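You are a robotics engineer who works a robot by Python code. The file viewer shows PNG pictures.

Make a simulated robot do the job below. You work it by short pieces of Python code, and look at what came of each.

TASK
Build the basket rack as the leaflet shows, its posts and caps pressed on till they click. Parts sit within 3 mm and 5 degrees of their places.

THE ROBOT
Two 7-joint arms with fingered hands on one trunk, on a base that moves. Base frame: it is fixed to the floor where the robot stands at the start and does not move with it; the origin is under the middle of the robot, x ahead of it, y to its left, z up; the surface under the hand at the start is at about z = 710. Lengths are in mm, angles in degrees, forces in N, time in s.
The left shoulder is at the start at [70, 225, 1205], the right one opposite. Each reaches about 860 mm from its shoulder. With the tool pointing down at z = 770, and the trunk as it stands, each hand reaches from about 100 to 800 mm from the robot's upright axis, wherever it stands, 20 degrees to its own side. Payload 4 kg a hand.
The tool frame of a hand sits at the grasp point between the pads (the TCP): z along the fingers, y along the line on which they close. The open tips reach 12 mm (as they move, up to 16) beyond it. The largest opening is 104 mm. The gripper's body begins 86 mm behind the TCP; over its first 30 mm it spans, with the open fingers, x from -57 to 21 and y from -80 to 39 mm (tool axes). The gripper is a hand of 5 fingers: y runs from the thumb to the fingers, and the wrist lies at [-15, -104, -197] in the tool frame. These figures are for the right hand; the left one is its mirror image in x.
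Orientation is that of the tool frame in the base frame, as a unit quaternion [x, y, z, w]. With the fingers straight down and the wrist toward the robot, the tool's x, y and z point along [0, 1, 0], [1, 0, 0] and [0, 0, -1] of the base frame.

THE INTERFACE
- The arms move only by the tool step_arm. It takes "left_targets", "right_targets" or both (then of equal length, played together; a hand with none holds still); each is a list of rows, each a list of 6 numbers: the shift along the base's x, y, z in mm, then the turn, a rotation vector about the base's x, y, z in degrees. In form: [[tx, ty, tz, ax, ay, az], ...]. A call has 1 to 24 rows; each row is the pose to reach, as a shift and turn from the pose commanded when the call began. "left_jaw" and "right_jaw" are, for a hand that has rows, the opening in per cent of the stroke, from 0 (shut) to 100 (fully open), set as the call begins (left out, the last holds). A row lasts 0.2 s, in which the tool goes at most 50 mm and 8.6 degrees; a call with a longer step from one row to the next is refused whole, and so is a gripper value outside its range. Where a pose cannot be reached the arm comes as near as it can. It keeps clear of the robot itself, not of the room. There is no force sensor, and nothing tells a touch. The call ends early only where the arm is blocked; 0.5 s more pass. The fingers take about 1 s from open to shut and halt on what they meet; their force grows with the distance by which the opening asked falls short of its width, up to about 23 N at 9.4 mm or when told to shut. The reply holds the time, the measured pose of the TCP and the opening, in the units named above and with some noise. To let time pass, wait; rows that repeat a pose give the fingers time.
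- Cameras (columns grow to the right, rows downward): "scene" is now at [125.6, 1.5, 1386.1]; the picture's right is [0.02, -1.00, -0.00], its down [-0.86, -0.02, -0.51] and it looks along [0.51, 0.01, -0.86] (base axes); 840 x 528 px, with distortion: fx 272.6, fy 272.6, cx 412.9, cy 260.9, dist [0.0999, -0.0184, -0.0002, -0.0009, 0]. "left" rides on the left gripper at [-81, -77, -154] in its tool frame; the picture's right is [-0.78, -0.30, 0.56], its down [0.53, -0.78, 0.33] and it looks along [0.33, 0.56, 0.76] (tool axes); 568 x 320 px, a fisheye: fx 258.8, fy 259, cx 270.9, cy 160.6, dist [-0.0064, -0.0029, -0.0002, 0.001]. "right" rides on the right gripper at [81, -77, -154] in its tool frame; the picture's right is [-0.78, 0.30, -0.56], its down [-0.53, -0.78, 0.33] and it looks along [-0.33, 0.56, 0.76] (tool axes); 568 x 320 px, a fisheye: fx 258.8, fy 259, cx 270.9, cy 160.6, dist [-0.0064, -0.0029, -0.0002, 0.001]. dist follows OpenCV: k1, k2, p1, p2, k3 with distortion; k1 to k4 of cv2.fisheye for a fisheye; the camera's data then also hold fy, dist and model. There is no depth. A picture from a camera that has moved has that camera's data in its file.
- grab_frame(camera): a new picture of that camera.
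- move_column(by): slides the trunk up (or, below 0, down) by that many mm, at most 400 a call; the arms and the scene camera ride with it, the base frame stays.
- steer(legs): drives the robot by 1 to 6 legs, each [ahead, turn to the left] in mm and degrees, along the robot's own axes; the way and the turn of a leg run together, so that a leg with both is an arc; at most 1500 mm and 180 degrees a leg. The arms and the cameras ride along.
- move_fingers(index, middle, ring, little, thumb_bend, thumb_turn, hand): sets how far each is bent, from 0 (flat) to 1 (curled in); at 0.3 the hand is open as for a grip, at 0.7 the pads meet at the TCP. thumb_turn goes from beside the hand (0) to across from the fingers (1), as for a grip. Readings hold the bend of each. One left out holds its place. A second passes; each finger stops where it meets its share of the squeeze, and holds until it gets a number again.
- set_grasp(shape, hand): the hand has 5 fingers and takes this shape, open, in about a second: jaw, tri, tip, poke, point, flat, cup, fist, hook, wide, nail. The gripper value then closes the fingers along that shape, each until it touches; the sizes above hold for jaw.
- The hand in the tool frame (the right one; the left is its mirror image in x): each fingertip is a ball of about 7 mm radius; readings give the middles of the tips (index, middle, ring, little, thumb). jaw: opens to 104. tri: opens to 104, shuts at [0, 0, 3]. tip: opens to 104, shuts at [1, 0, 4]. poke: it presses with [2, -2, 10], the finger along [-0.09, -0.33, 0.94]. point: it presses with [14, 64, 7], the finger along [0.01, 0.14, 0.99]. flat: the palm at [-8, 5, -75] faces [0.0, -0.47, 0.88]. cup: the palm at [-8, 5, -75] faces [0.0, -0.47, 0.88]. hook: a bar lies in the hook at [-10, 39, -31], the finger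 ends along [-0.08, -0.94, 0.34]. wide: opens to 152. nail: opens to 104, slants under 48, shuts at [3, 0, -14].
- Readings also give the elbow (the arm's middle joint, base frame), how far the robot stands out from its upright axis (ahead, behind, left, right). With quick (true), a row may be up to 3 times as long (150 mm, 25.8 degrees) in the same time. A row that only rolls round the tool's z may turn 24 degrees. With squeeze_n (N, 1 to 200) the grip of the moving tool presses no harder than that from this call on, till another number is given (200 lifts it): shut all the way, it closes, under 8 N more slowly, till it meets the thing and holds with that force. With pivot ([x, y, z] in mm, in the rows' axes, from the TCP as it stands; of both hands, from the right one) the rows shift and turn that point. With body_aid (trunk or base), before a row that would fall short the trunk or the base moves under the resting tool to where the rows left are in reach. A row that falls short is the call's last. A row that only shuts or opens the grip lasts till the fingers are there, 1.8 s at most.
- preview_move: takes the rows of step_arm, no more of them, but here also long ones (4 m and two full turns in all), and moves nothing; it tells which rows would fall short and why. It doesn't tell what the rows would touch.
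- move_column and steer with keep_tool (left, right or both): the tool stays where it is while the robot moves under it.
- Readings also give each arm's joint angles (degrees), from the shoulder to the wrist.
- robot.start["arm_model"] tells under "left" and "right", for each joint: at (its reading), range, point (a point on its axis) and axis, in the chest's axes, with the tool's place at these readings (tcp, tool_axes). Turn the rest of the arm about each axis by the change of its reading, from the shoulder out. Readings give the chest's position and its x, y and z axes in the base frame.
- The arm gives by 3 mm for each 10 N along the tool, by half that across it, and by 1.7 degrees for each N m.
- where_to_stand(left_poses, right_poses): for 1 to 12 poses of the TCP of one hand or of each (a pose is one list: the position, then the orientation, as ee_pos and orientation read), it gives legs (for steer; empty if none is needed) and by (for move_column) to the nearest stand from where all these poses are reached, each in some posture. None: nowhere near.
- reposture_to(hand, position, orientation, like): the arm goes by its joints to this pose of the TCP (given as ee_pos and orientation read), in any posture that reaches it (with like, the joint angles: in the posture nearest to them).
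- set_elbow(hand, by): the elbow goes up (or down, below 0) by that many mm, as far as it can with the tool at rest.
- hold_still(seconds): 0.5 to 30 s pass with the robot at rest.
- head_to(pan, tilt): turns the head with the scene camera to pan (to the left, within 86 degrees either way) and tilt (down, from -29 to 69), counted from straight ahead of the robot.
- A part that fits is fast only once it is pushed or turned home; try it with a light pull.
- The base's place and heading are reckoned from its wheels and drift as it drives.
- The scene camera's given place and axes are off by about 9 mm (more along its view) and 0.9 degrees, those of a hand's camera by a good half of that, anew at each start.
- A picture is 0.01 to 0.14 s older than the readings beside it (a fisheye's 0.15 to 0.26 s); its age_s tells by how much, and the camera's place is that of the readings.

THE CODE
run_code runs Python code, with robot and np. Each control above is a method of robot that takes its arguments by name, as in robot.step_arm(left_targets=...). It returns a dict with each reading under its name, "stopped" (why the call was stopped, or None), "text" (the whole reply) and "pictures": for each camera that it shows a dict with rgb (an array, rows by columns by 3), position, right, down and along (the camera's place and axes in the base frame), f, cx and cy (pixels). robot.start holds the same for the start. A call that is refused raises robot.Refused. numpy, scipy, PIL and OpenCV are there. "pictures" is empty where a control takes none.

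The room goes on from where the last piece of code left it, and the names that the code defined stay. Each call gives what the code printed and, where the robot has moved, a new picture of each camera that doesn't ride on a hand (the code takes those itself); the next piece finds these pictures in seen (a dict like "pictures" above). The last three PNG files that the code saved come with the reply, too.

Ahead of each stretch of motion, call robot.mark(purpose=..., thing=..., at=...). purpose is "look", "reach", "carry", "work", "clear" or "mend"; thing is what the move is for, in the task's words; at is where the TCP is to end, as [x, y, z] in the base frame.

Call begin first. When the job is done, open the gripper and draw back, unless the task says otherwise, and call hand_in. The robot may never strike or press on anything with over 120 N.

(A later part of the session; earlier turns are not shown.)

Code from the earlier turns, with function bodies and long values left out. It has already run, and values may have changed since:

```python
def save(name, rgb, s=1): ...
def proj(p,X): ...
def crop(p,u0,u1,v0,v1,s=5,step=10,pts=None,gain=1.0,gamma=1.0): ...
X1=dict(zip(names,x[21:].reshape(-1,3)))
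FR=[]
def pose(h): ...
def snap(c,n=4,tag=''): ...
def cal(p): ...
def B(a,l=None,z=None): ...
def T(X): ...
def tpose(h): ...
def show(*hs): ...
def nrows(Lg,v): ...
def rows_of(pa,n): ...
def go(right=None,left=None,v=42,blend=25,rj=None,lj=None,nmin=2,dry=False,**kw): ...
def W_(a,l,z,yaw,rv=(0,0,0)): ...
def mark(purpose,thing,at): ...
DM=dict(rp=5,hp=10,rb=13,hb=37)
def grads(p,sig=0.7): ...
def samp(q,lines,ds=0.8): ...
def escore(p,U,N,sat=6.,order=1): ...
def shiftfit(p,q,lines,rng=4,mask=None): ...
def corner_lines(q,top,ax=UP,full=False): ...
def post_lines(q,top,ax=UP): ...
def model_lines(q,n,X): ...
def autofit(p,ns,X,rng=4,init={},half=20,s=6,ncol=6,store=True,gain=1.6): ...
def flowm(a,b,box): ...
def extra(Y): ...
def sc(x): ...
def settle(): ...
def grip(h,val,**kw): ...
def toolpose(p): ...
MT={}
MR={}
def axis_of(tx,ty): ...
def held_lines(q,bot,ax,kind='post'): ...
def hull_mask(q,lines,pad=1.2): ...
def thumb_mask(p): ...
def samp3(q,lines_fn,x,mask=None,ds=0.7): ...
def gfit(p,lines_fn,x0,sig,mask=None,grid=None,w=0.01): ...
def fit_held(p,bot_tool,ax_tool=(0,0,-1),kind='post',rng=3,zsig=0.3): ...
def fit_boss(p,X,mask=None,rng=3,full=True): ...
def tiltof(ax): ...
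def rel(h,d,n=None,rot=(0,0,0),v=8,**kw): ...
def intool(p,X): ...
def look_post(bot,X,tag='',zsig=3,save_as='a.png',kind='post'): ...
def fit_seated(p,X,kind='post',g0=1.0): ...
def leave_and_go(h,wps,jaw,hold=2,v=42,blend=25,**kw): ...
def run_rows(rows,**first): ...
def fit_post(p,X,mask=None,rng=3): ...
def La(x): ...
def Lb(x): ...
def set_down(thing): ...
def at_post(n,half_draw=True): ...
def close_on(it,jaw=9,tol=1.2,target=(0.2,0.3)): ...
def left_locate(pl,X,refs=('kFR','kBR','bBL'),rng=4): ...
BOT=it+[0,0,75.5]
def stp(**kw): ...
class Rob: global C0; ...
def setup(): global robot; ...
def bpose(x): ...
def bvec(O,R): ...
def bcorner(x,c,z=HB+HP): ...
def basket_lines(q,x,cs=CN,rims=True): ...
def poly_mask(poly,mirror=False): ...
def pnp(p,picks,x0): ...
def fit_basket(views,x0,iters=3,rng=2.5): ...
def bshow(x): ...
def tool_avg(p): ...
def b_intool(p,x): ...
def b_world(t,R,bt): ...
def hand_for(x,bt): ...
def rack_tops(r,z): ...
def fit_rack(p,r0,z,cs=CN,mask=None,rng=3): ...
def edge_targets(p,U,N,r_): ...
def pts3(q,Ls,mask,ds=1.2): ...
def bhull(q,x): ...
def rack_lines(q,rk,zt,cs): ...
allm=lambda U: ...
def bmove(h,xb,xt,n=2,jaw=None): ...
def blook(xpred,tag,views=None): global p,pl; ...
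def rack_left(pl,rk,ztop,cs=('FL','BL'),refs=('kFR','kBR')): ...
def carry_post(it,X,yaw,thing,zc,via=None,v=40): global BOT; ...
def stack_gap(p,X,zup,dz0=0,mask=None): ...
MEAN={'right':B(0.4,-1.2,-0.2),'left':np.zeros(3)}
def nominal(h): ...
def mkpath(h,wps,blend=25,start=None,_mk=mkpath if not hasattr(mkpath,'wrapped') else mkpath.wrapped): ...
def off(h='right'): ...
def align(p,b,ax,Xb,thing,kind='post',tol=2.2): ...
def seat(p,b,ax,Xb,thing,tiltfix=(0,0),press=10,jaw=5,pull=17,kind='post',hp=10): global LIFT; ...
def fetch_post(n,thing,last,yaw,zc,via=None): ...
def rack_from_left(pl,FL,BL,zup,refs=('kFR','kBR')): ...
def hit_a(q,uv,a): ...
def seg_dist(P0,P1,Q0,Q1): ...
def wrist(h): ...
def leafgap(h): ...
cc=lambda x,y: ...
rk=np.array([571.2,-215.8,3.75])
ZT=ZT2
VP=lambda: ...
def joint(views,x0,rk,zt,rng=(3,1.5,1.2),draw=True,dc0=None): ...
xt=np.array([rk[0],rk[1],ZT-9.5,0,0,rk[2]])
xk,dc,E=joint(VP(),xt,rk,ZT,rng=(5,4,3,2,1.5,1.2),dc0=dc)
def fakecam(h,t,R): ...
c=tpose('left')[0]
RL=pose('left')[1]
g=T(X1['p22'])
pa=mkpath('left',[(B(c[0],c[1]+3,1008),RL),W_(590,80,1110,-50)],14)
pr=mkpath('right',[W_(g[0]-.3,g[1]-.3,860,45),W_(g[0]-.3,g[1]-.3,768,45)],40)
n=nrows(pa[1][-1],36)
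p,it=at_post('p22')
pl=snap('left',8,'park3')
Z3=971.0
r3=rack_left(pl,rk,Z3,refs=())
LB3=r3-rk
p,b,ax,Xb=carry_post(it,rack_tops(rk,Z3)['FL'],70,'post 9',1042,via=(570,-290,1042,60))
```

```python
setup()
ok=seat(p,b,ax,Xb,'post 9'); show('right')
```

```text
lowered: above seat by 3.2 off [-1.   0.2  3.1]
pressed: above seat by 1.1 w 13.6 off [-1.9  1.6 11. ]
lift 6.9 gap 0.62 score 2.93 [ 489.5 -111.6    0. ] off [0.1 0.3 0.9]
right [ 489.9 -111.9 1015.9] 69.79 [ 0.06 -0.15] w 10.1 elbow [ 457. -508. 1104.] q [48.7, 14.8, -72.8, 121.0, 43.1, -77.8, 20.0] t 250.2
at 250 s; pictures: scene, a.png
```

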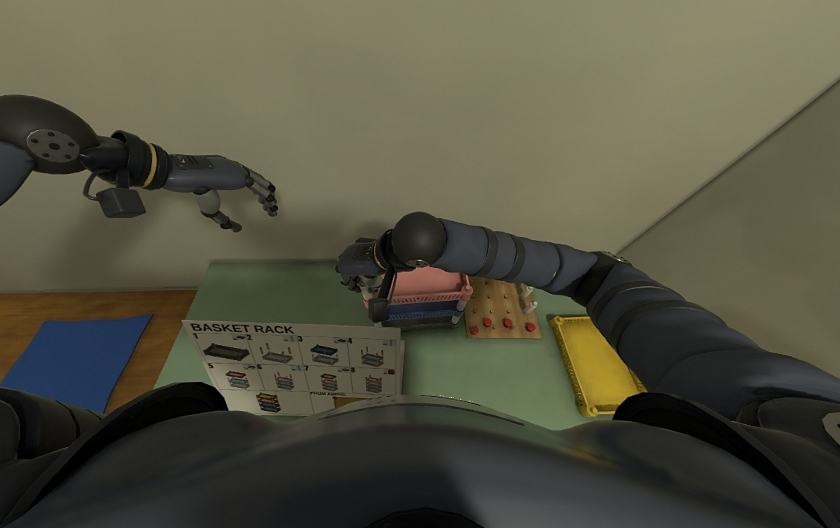

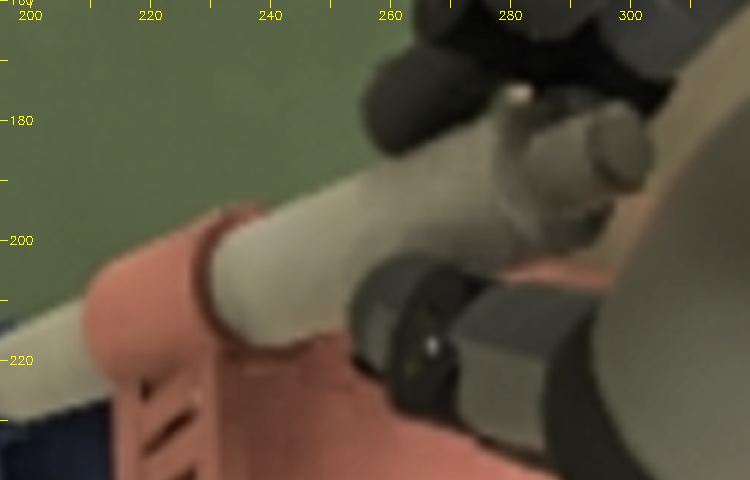

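```python
setup()
def fetch_post(n,thing,last,yaw,zc,via=None):
    set_down(last); c=tpose('right')[0]; g=T(X1[n]); mark('reach',thing,[g[0],g[1],768])
    wps=[W_(c[0],c[1],zc,yaw)]+([W_(*via)] if via else [])+[W_(g[0]-.3,g[1]-.3,zc-10,45),W_(g[0]-.3,g[1]-.3,768,45)]
    leave_and_go('right',wps,32,v=46,blend=[12]+([50] if via else [])+[95])
    return at_post(n)
def carry_post(it,X,yaw,thing,zc,via=None,v=44):
    global BOT
    it=close_on(it,tol=1.6); BOT=it+[0,0,75.5]; c=tpose('right')[0]; g=T(X); zh=g[2]+BOT[2]+7
    d=np.r_[c[:2]-g[:2],0]; d/=np.linalg.norm(d)
    wps=[W_(c[0],c[1],zc,45)]+([W_(*via)] if via else [])+[W_(g[0]+6*d[0],g[1]+6*d[1],max(zh+14,zc-6),yaw),W_(g[0],g[1],zh,yaw)]
    mark('carry',thing,[g[0],g[1],zh])
    go(right=wps,blend=[90]+([50] if via else [])+[14],v=v); settle(); show('right')
    return look_post(BOT,X,'hover '+thing,zsig=0.3)
p,it=fetch_post('p03','post 10','post 9',70,1068); pl=snap('left',8)
r3=rack_left(pl,rk+LB3,Z3,cs=('BL',),refs=())-LB3
if np.abs(it[:2]).max()<4:
    p,b,ax,Xb=carry_post(it,rack_tops(r3,Z3)['BL'],55,'post 10',1044); print(off().round(1))
```

```text
right [ 537.  -547.3  769.4] 45.01 [ 0.03 -0.16] w 33.9 elbow [ 254. -723. 1166.] q [15.7, 64.5, -60.0, 90.7, 90.8, -19.7, -46.1] t 257.5
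p03 [ 537.9 -547.1  795.7] pred [ 537.7 -546.5  795.7] in tool [ -0.28   0.66 -26.02] score 1.08
rack by left cam [ 572.73 -216.48    4.07] 0.81
right [ 538.2 -547.6  769.2] 45.01 [ 0.03 -0.16] w 17.7 elbow [ 254. -723. 1166.] q [15.6, 64.5, -59.9, 90.5, 91.3, -19.8, -46.6] t 258.8
right [ 640.2 -104.6 1027.7] 54.87 [0.01 0.26] w 14.0 elbow [ 486. -477. 1130.] q [55.5, 9.2, -65.3, 97.0, 45.5, -73.7, 17.3] t 263.6
hover post 10 foot [ 639.92 -103.79  979.16] in tool [-0.43  0.59 49.37] tilt [1.3 0.5] boss [ 634.56 -102.51  971.  ] foot-seat [ 5.36 -1.28 18.16] scores 1.30 0.86
[ 1.7 -1.5  0.2]
at 264 s; pictures: scene, b.png, a.png
```

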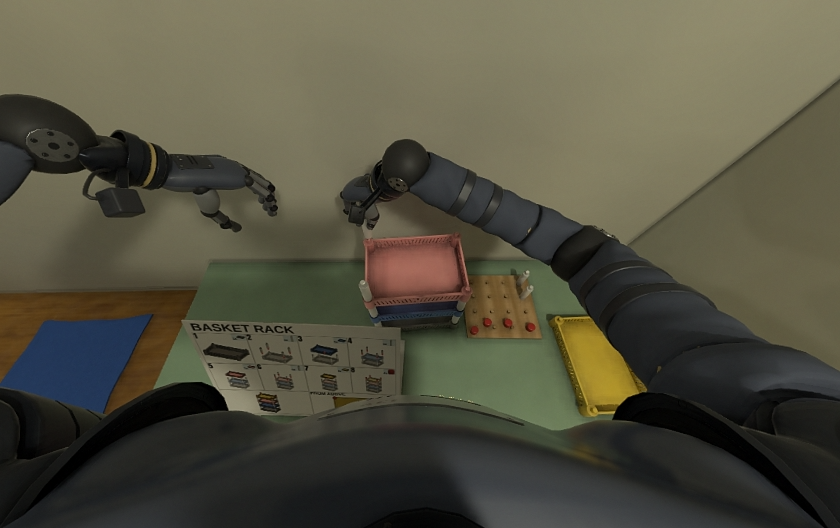

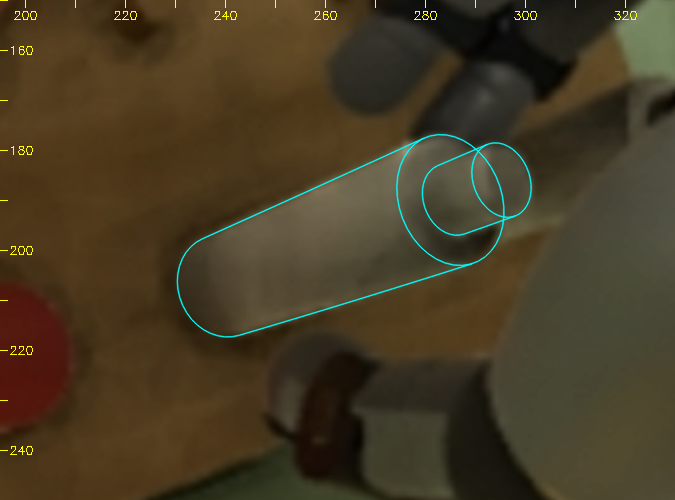

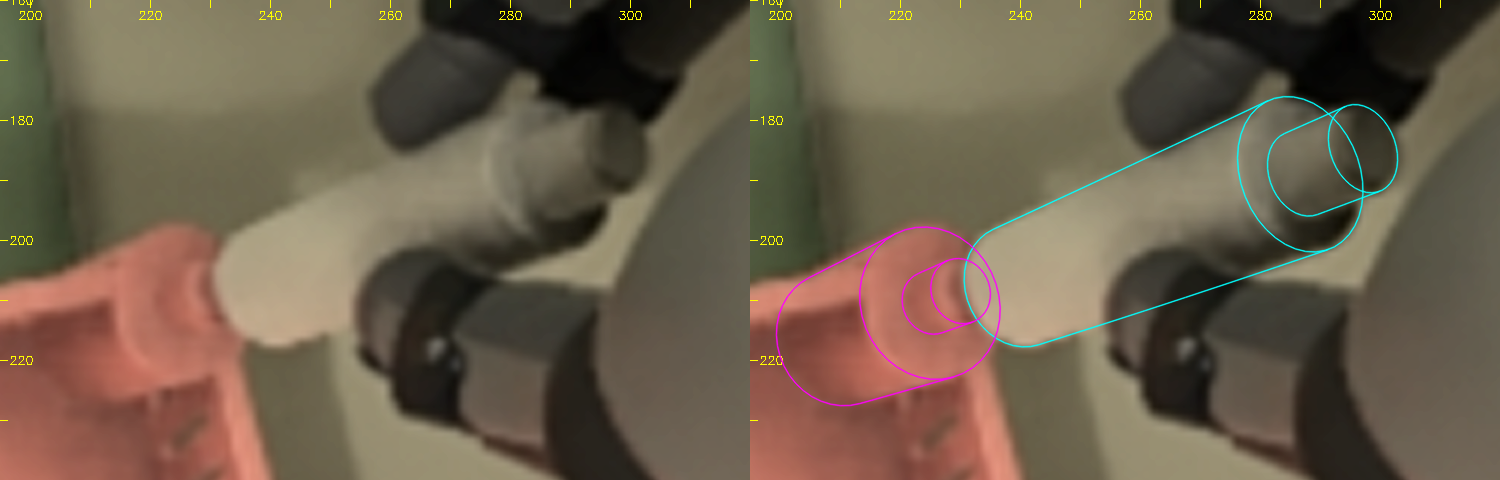

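```python
setup()
p,b,ax,Xb=align(p,b,ax,Xb,'post 10'); tl=tiltof(ax)
if np.linalg.norm((Xb-b)[:2])<2.2: ok=seat(p,b,ax,Xb,'post 10',tiltfix=tl*0.5)
show('right')
```

```text
aligned foot [ 637.22 -103.08  975.73] in tool [-0.68  0.63 49.33] tilt [1.2 0.4] boss [ 634.85 -101.13  971.  ] foot-seat [ 2.37 -1.95 14.73] scores 1.30 0.81
aligned foot [ 637.15 -103.74  976.02] in tool [-1.65  0.75 49.32] tilt [-0.   1.2] boss [ 635.76 -102.26  971.  ] foot-seat [ 1.39 -1.48 15.02] scores 1.28 0.85
lowered: above seat by 1.6 off [0.9 0.3 5. ]
pressed: above seat by -0.3 w 13.6 off [ 0.5  0.5 13.1]
lift 6.1 gap -0.26 score 2.26 [637.9 -99.9   0. ] off [ 1.  -0.5  0.1]
right [ 634.8 -101.4 1016.8] 54.87 [-0.23  0.78] w 11.2 elbow [ 480. -478. 1129.] q [54.5, 9.5, -66.6, 97.0, 44.7, -71.8, 18.0] t 270.6
at 271 s; pictures: scene, b.png, a.png
```

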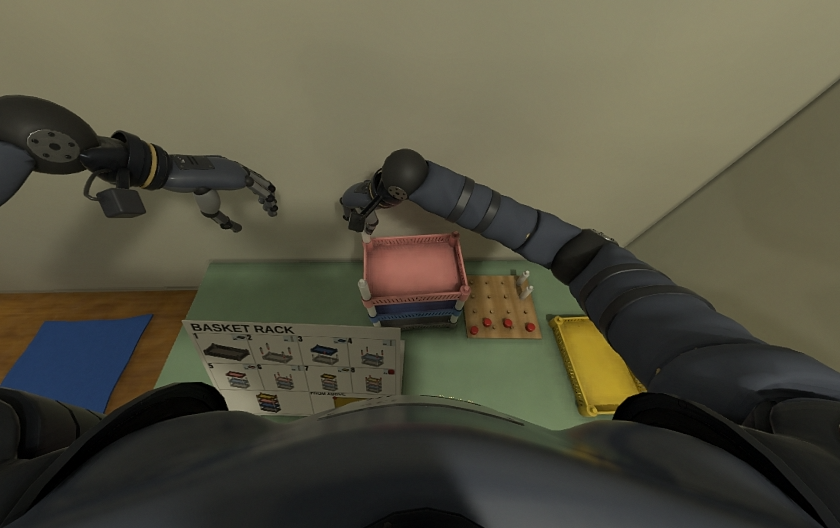

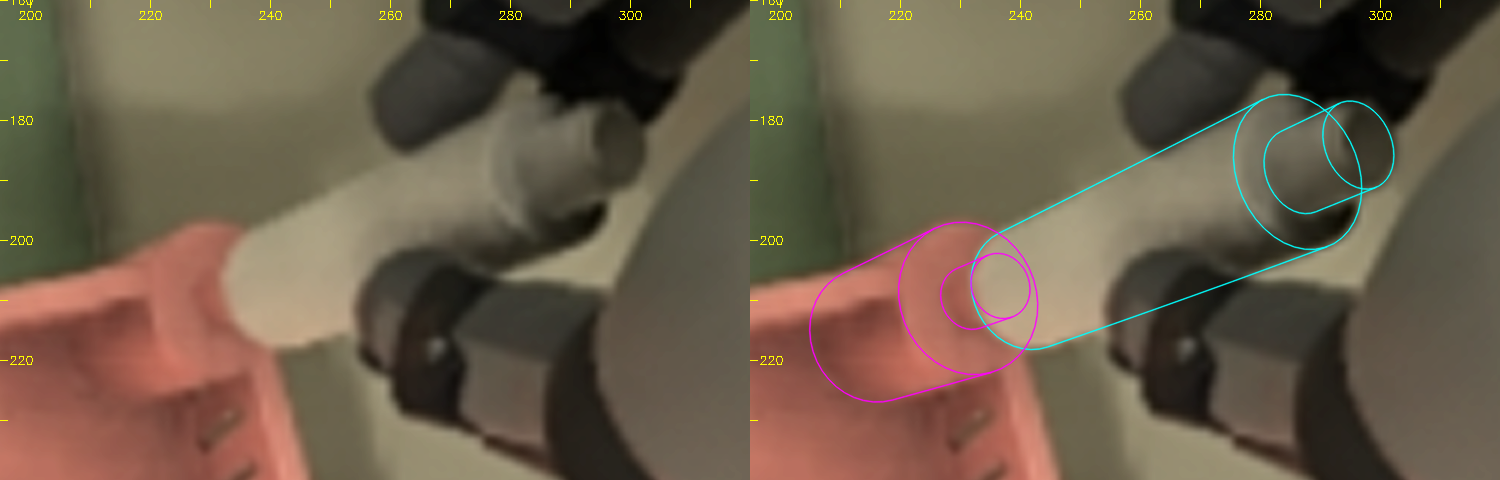

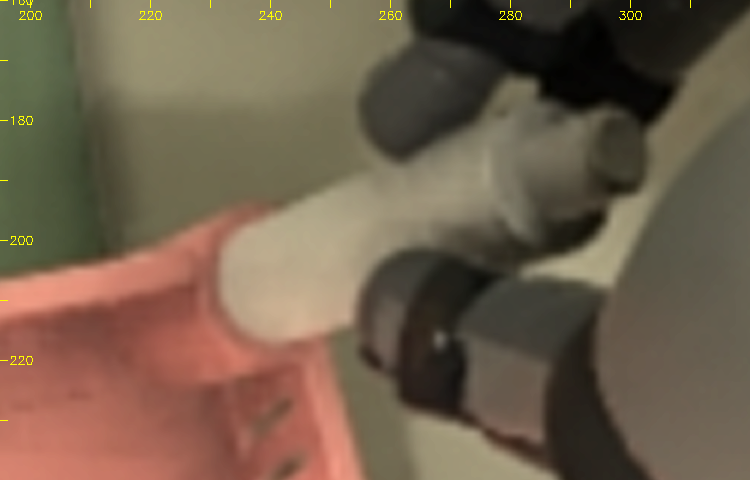

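```python
setup()
p,it=fetch_post('p13','post 11','post 10',55,1068); pl=snap('left',8)
print(stack_gap(pl,rack_tops(rk,Z3)['FL'],Z3),stack_gap(pl,rack_tops(rk,Z3)['BL'],Z3))
r3=rack_from_left(pl,rack_tops(rk,Z3)['FL'],rack_tops(rk,Z3)['BL'],Z3,refs=()); r3=np.array([r3[0]-1,r3[1]+0.5,0.5*(r3[2]+3.7)])
if np.abs(it[:2]).max()<4:
    p,b,ax,Xb=carry_post(it,rack_tops(r3,Z3)['BR'],20,'post 11',1044); print(off().round(1))
```

```text
right [ 585.7 -548.5  771.3] 45.24 [ 0.03 -0.16] w 34.4 elbow [ 269. -706. 1134.] q [16.5, 57.1, -50.6, 83.0, 89.5, -29.6, -49.6] t 277.3
p13 [ 586.2 -548.1  795.7] pred [ 585.3 -546.7  795.7] in tool [  0.41   0.77 -24.75] score 1.04
(array([ 491.2, -108.7]), np.float64(0.92), np.float64(2.63)) (array([638.2, -98.3]), np.float64(2.19), np.float64(2.35))
rack [ 572.32 -211.23    4.05] gaps 0.92 2.19
right [ 585.  -548.4  770.9] 45.24 [ 0.03 -0.16] w 14.9 elbow [ 269. -706. 1134.] q [16.5, 57.1, -50.6, 83.0, 89.5, -29.6, -49.7] t 278.6
right [ 652.6 -315.4 1031.2] 19.96 [-0.24  0.09] w 15.0 elbow [ 409. -618. 1130.] q [45.2, 35.9, -53.3, 117.9, 36.3, -82.3, 40.2] t 282.4
hover post 11 foot [ 651.56 -315.31  980.86] in tool [ 1.07  0.64 50.74] tilt [ 2.  -0.6] boss [ 650.18 -316.17  971.  ] foot-seat [ 1.38  0.86 19.86] scores 1.20 0.69
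[ 1.1 -1.9  2.5]
at 282 s; pictures: scene, b.png, a.png
```

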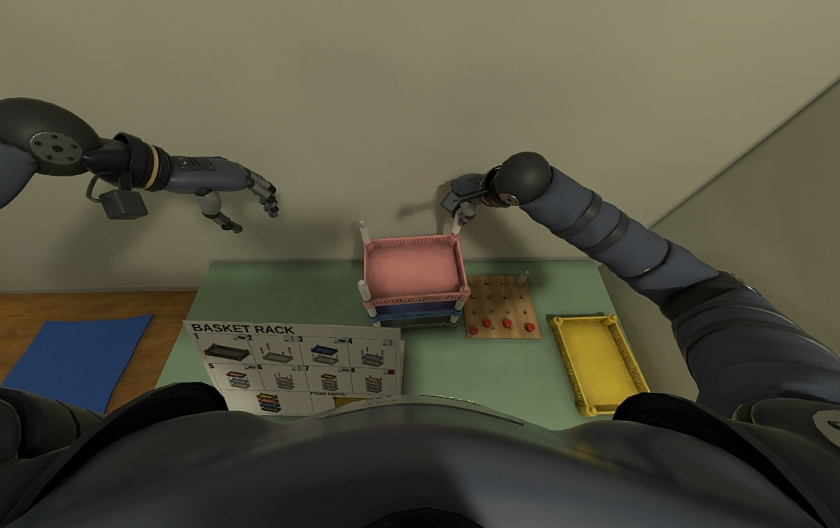

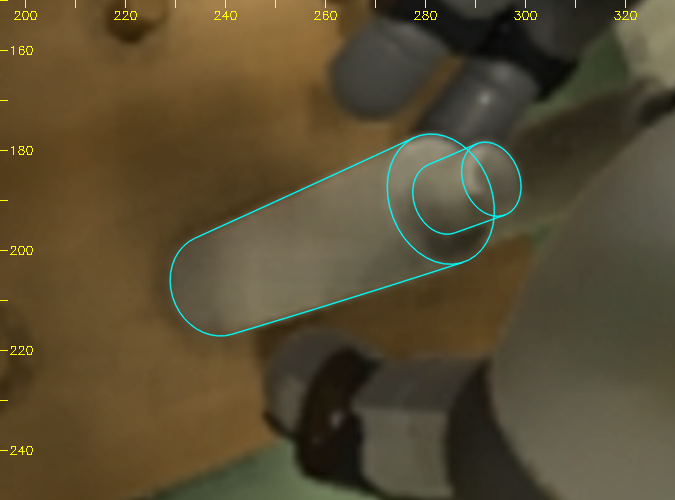

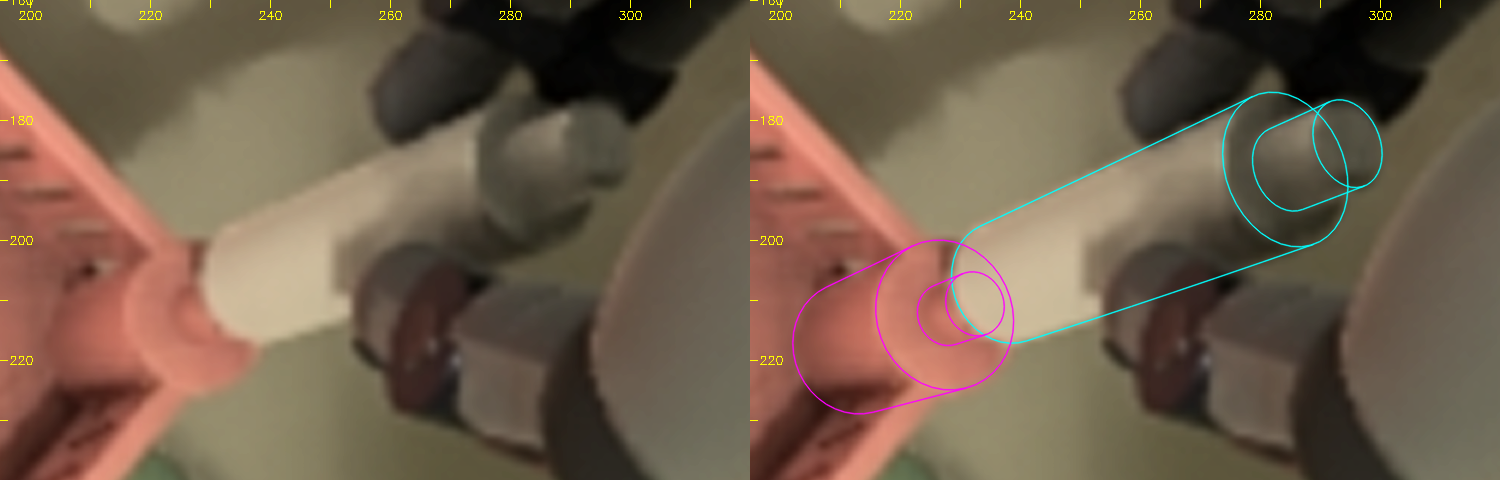

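```python
setup()
MEAN['right']=MEAN['right']+B(0.6,-0.6,0.9)
ok=seat(p,b,ax,Xb,'post 11',tiltfix=(1.0,-0.3)); show('right')
```

```text
lowered: above seat by 2.0 off [-1.   0.5  3.5]
pressed: above seat by 1.4 w 14.9 off [ 0.6  0.8 12.9]
lift 5.8 gap 2.11 score 2.12 [ 652.1 -315.5    0. ] off [ 0.4  0.4 -0.2]
right [ 650.5 -315.1 1018.5] 19.96 [ 0.97 -0.18] w 12.5 elbow [ 405. -622. 1124.] q [44.2, 36.6, -55.0, 118.4, 33.8, -80.3, 41.2] t 287.0
at 287 s; pictures: scene, a.png
```

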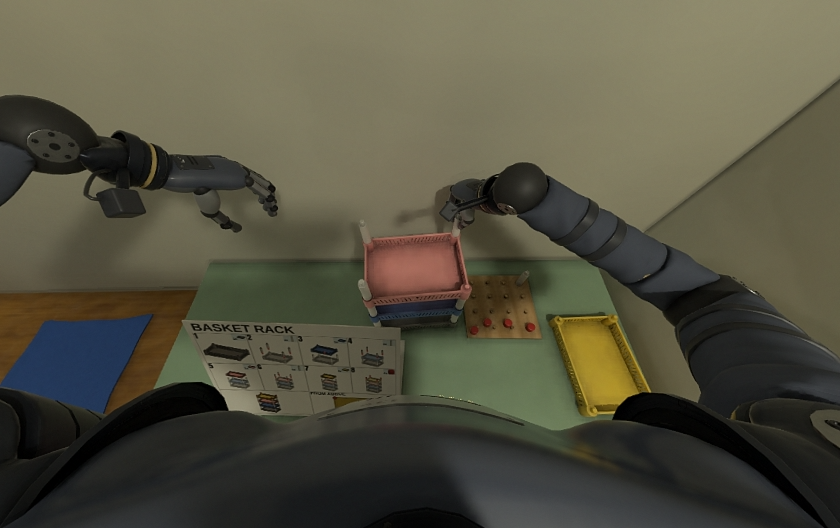

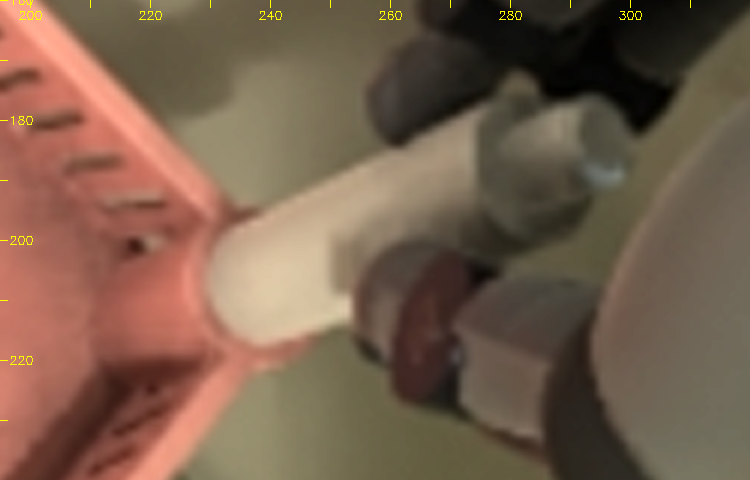

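```python
setup()
import inspect
show()
```

```text
left [ 589.7   81.1 1108.9] -50.08 [0.1  0.13] w 45.1 elbow [ 277.  345. 1310.] q [79.1, 87.0, -80.2, 122.9, 98.0, -53.3, -15.5] t 287.0
right [ 650.5 -315.1 1018.5] 19.96 [ 0.97 -0.18] w 12.5 elbow [ 405. -622. 1124.] q [44.2, 36.6, -55.0, 118.4, 33.8, -80.3, 41.2] t 287.0
at 287 s; pictures: none, as the robot has not moved
```

```python
setup()
p=snap('right',16,'pull11')
save('a.png',crop(p,195,320,160,240,8,gain=1.8))
ps=snap('scene',4,'sc')
save('b.png',crop(ps,300,840,100,528,2,gain=1.2))
print(rack_tops(r3,Z3)['FR'],T(rack_tops(r3,Z3)['FR']), T(rack_tops(r3,Z3)['BR']))
```

```text
[ 591.04934547 -105.24159501  971.        ] [ 505.78417818 -323.41534782  971.        ] [ 651.45067427 -313.55269527  971.        ]
at 287 s; pictures: a.png, b.png
```

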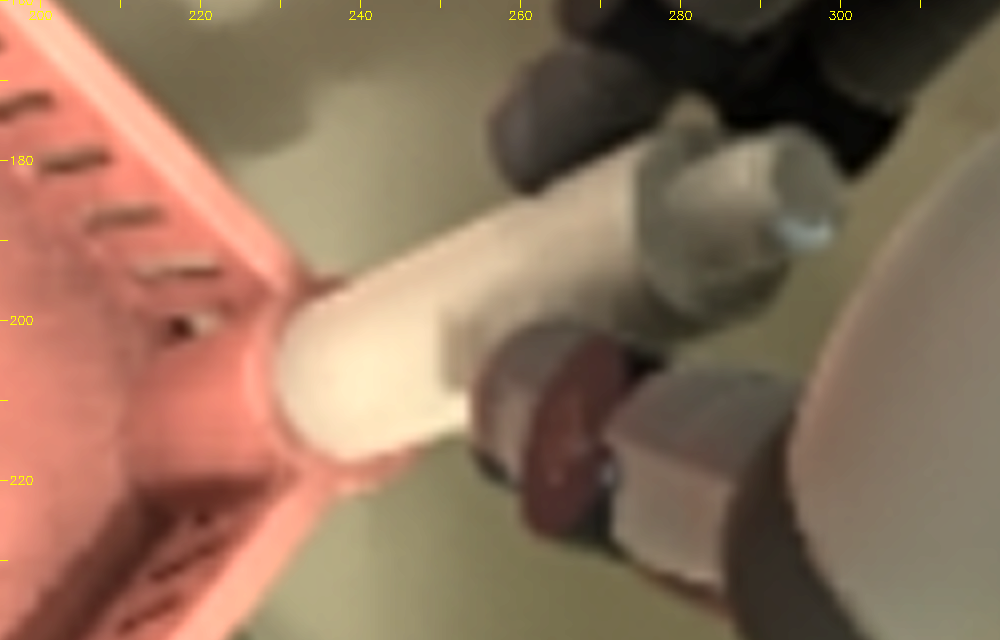

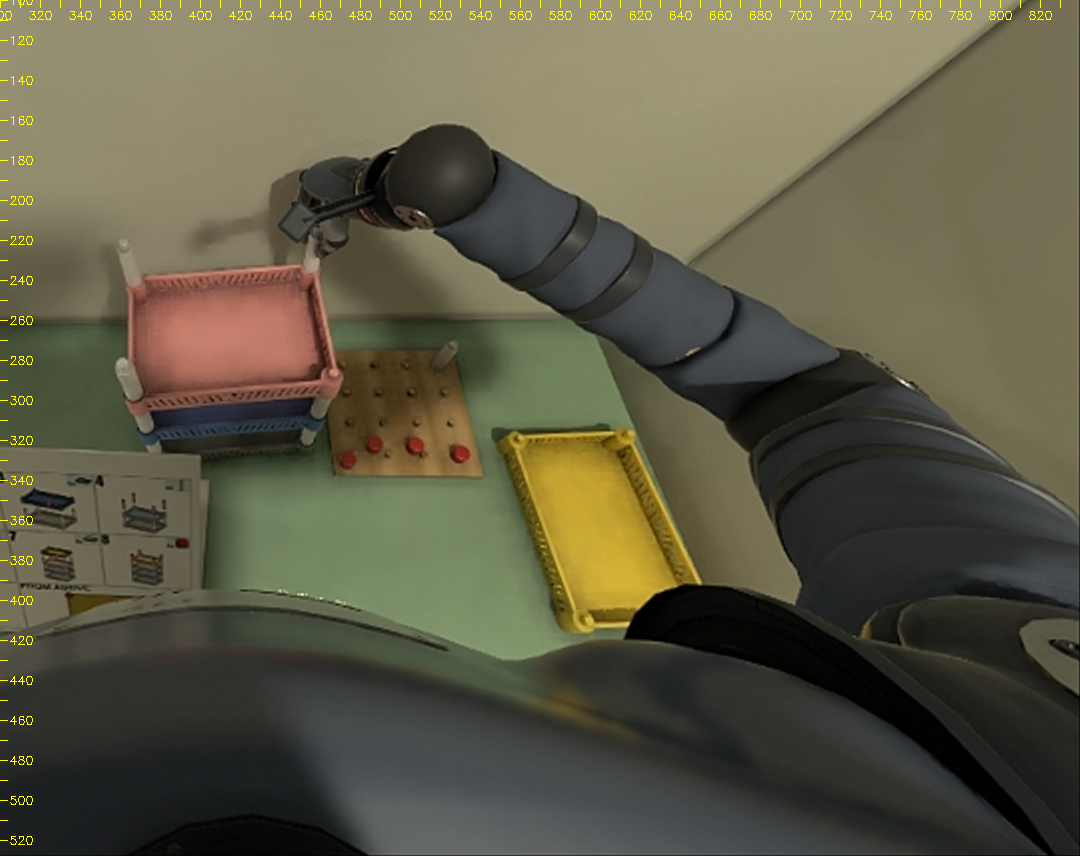

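```python
setup()
p,it=fetch_post('p23','post 12','post 11',20,1068)
```

```text
right [ 632.3 -546.8  769.9] 44.9 [-0.13 -0.19] w 31.0 elbow [ 297. -677. 1109.] q [20.8, 49.3, -45.7, 73.4, 87.4, -37.2, -52.9] t 293.0
p23 [ 633.8 -548.7  795.6] pred [ 633.4 -547.1  795.6] in tool [ -0.52  -0.28 -27.07] score 1.06
at 293 s; pictures: scene, b.png
```

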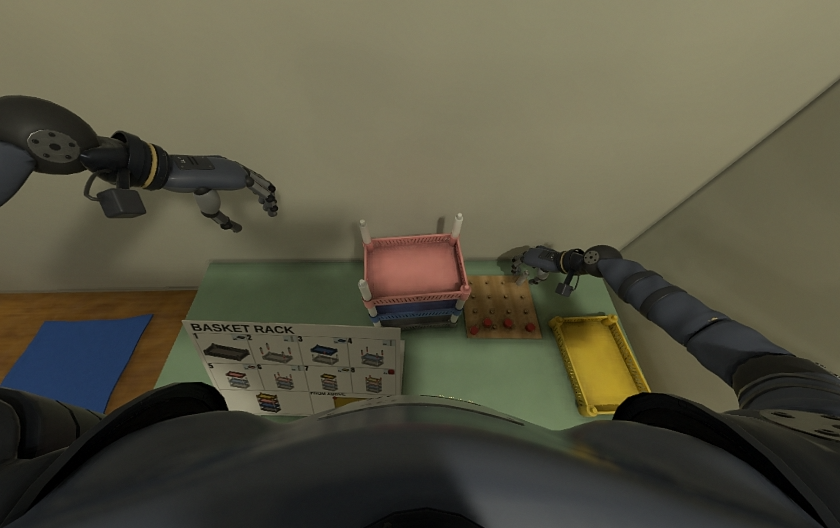

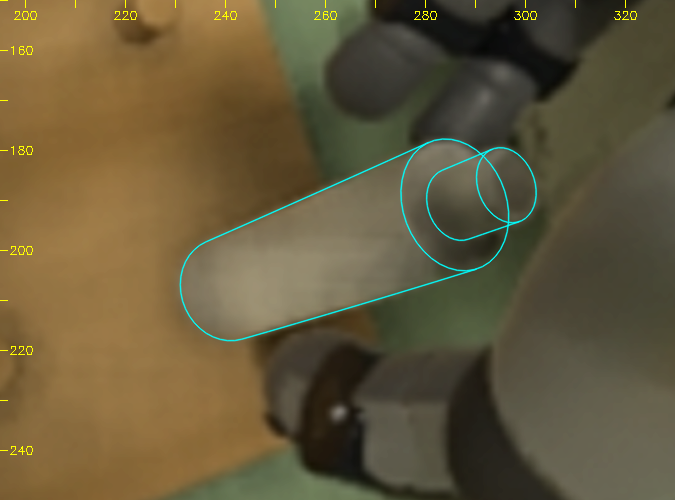

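```python
setup()
pc0=snap('right',8,'capsview0'); ps0=snap('scene',8,'scene_caps0')
save('c.png',crop(pc0,0,568,0,320,2,gain=1.3))
p,b,ax,Xb=carry_post(it,rack_tops(r3,Z3)['FR']+B(-1,-2,0),45,'post 12',1044)
```

```text
right [ 632.3 -547.   770. ] 44.9 [-0.29 -0.22] w 14.7 elbow [ 297. -677. 1109.] q [20.8, 49.3, -45.7, 73.4, 87.4, -37.2, -52.9] t 294.1
right [ 505.3 -325.1 1026.8] 44.9 [-0.16 -0.03] w 13.4 elbow [ 331. -689. 1142.] q [33.0, 52.2, -51.2, 142.0, 45.2, -73.9, 26.8] t 298.3
hover post 12 foot [ 506.3  -325.51  977.85] in tool [-0.29  0.76 48.44] tilt [ 1.1 -0.1] boss [ 507.71 -326.83  971.  ] foot-seat [-1.4   1.32 16.85] scores 1.38 0.99
at 298 s; pictures: scene, c.png, a.png
```

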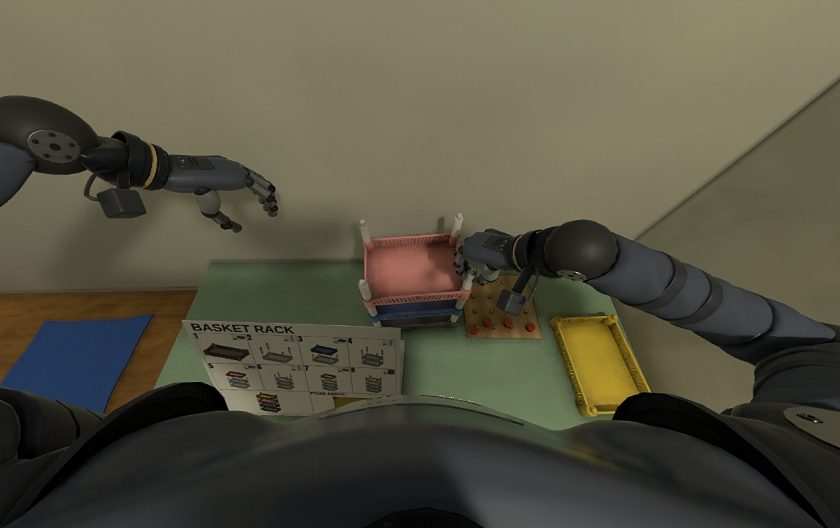

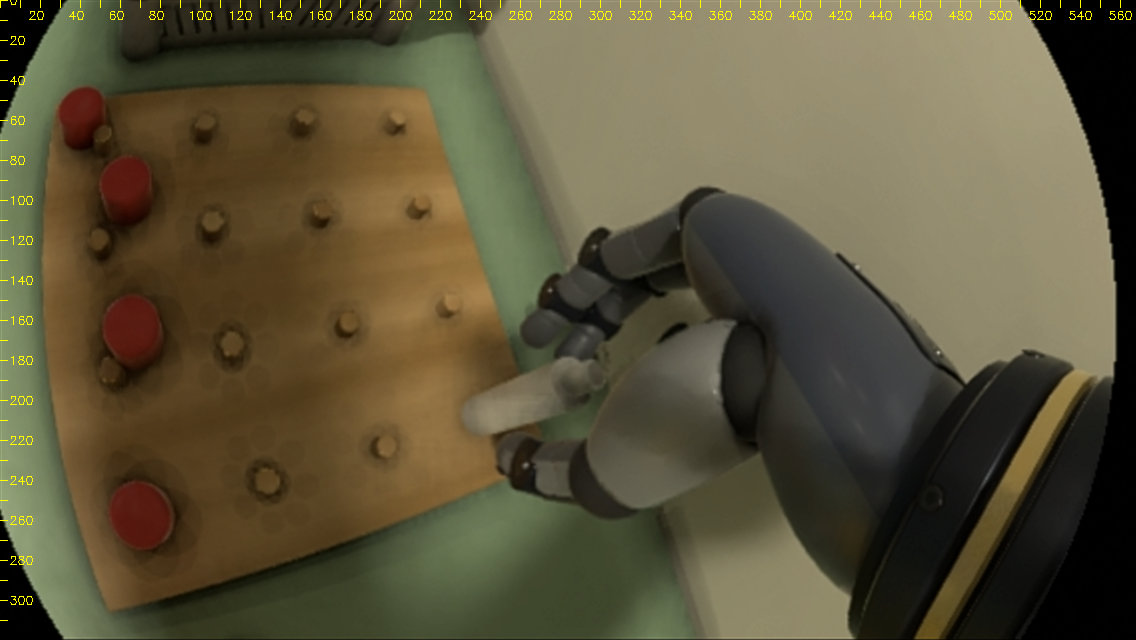

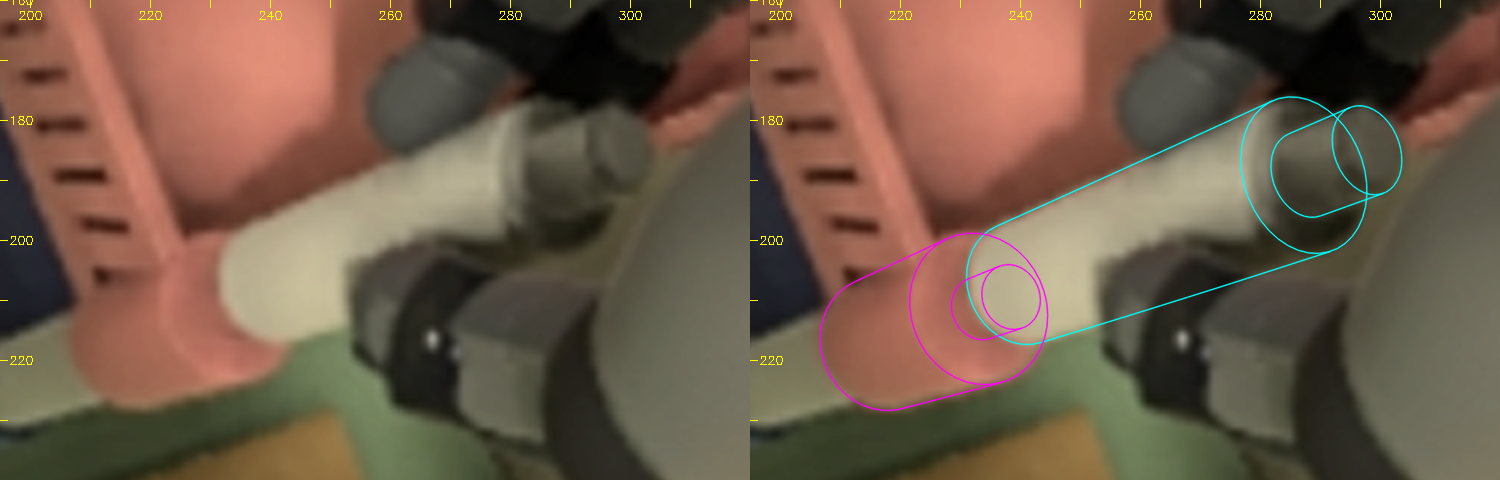

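```python
setup()
p,b,ax,Xb=align(p,b,ax,Xb,'post 12')
XFR3=Xb.copy()
seat(p,b,ax,Xb,'post 12'); show('right')
```

```text
lowered: above seat by 2.6 off [-1.1  0.9  2.9]
pressed: above seat by 0.2 w 13.0 off [ 0.2  1.3 10.5]
lift 4.3 gap 2.52 score 2.40 [ 509.4 -326.4    0. ] off [ 0.1 -0.3 -1.7]
right [ 506.6 -326.8 1014.4] 44.9 [0.03 0.25] w 11.6 elbow [ 323. -686. 1139.] q [31.5, 52.5, -51.8, 140.6, 43.8, -71.9, 25.6] t 302.3
at 302 s; pictures: scene, a.png
```

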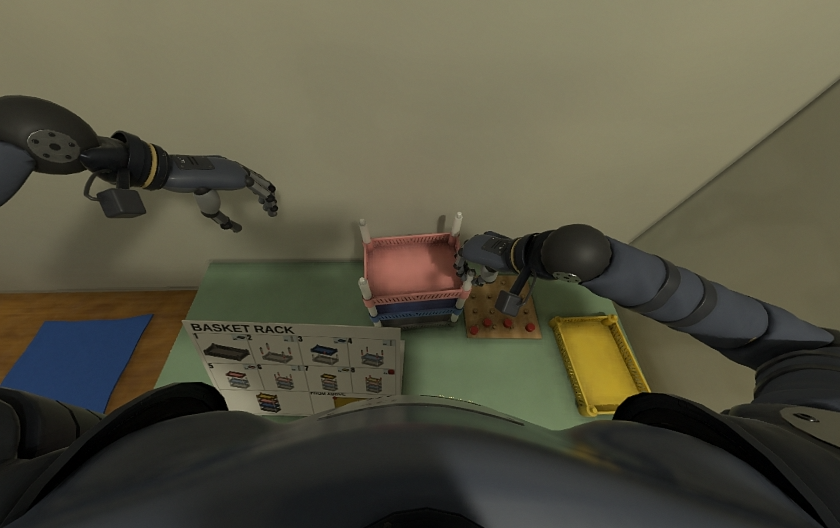

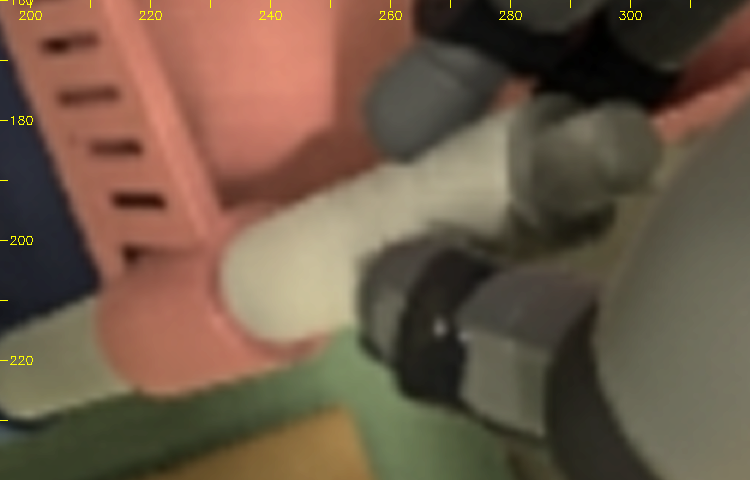

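```python
setup()
print(DM)
```

```text
{'rp': 4.9, 'hp': 10.5, 'rb': 11.9, 'hb': 38.5, 'rq': 9.0, 'hq': 65}
at 302 s; pictures: none, as the robot has not moved
```

```python
setup()
pulls=[f for f in FR if f['tag'].startswith('pull') and f['cam']=='right']
for f in pulls: print(f['id'],f['tag'],T(toolpose(f)[0]).round(1))
pn=snap('right',16,'pull12b')
sel=[f for f in pulls if abs(T(toolpose(f)[0])[0]-506)<15 and T(toolpose(f)[0])[1]<-300]
ims=[crop(f,205,265,185,232,10,gain=1.5) for f in sel[:-1][-2:]]+[crop(pn,205,265,185,232,10,gain=1.5)]
save('a.png',np.hstack(ims))
for f in sel[:-1][-2:]+[pn]:
    t,R=toolpose(f); zt=T(t)[2]
    X=t+R.apply([-0.3,0.8,48.4])+[0,0,9]
    x,s_=fit_seated(f,X); print(f['id'],x.round(2),T(np.r_[x[:2],0]).round(1),X[2].round(1),round(s_,2))
```

```text
17 pulled [ 504.2 -252.   733.9]
33 pull [ 496.3 -334.   802.8]
38 pull [ 488.6 -115.9  805. ]
42 pull [ 632.9 -107.7  801. ]
48 pull [ 645.5 -321.   800. ]
49 pull [ 646.8 -320.8  804.4]
70 pull [ 487.3 -109.9  910.4]
75 pull [ 633.8 -104.6  909.5]
81 pull [ 645.5 -317.7  909.1]
86 pull [ 504.2 -329.7  910.2]
105 pull [ 490.1 -111.8 1015.1]
111 pull [ 635.3 -101.6 1017. ]
115 pull [ 650.3 -315.6 1018.5]
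116 pull11 [ 650.3 -315.6 1018.5]
122 pull [ 506.8 -326.6 1016.6]
33 [ 588.71 -118.64    2.04] [ 498.5 -334.9    0. ] 763.4 2.49
86 [ 590.91 -111.12    1.31] [ 503.4 -328.8    0. ] 870.9 2.87
123 [ 595.38 -106.62   -0.36] [ 509.3 -326.3    0. ] 977.2 2.46
at 302 s; pictures: a.png
```

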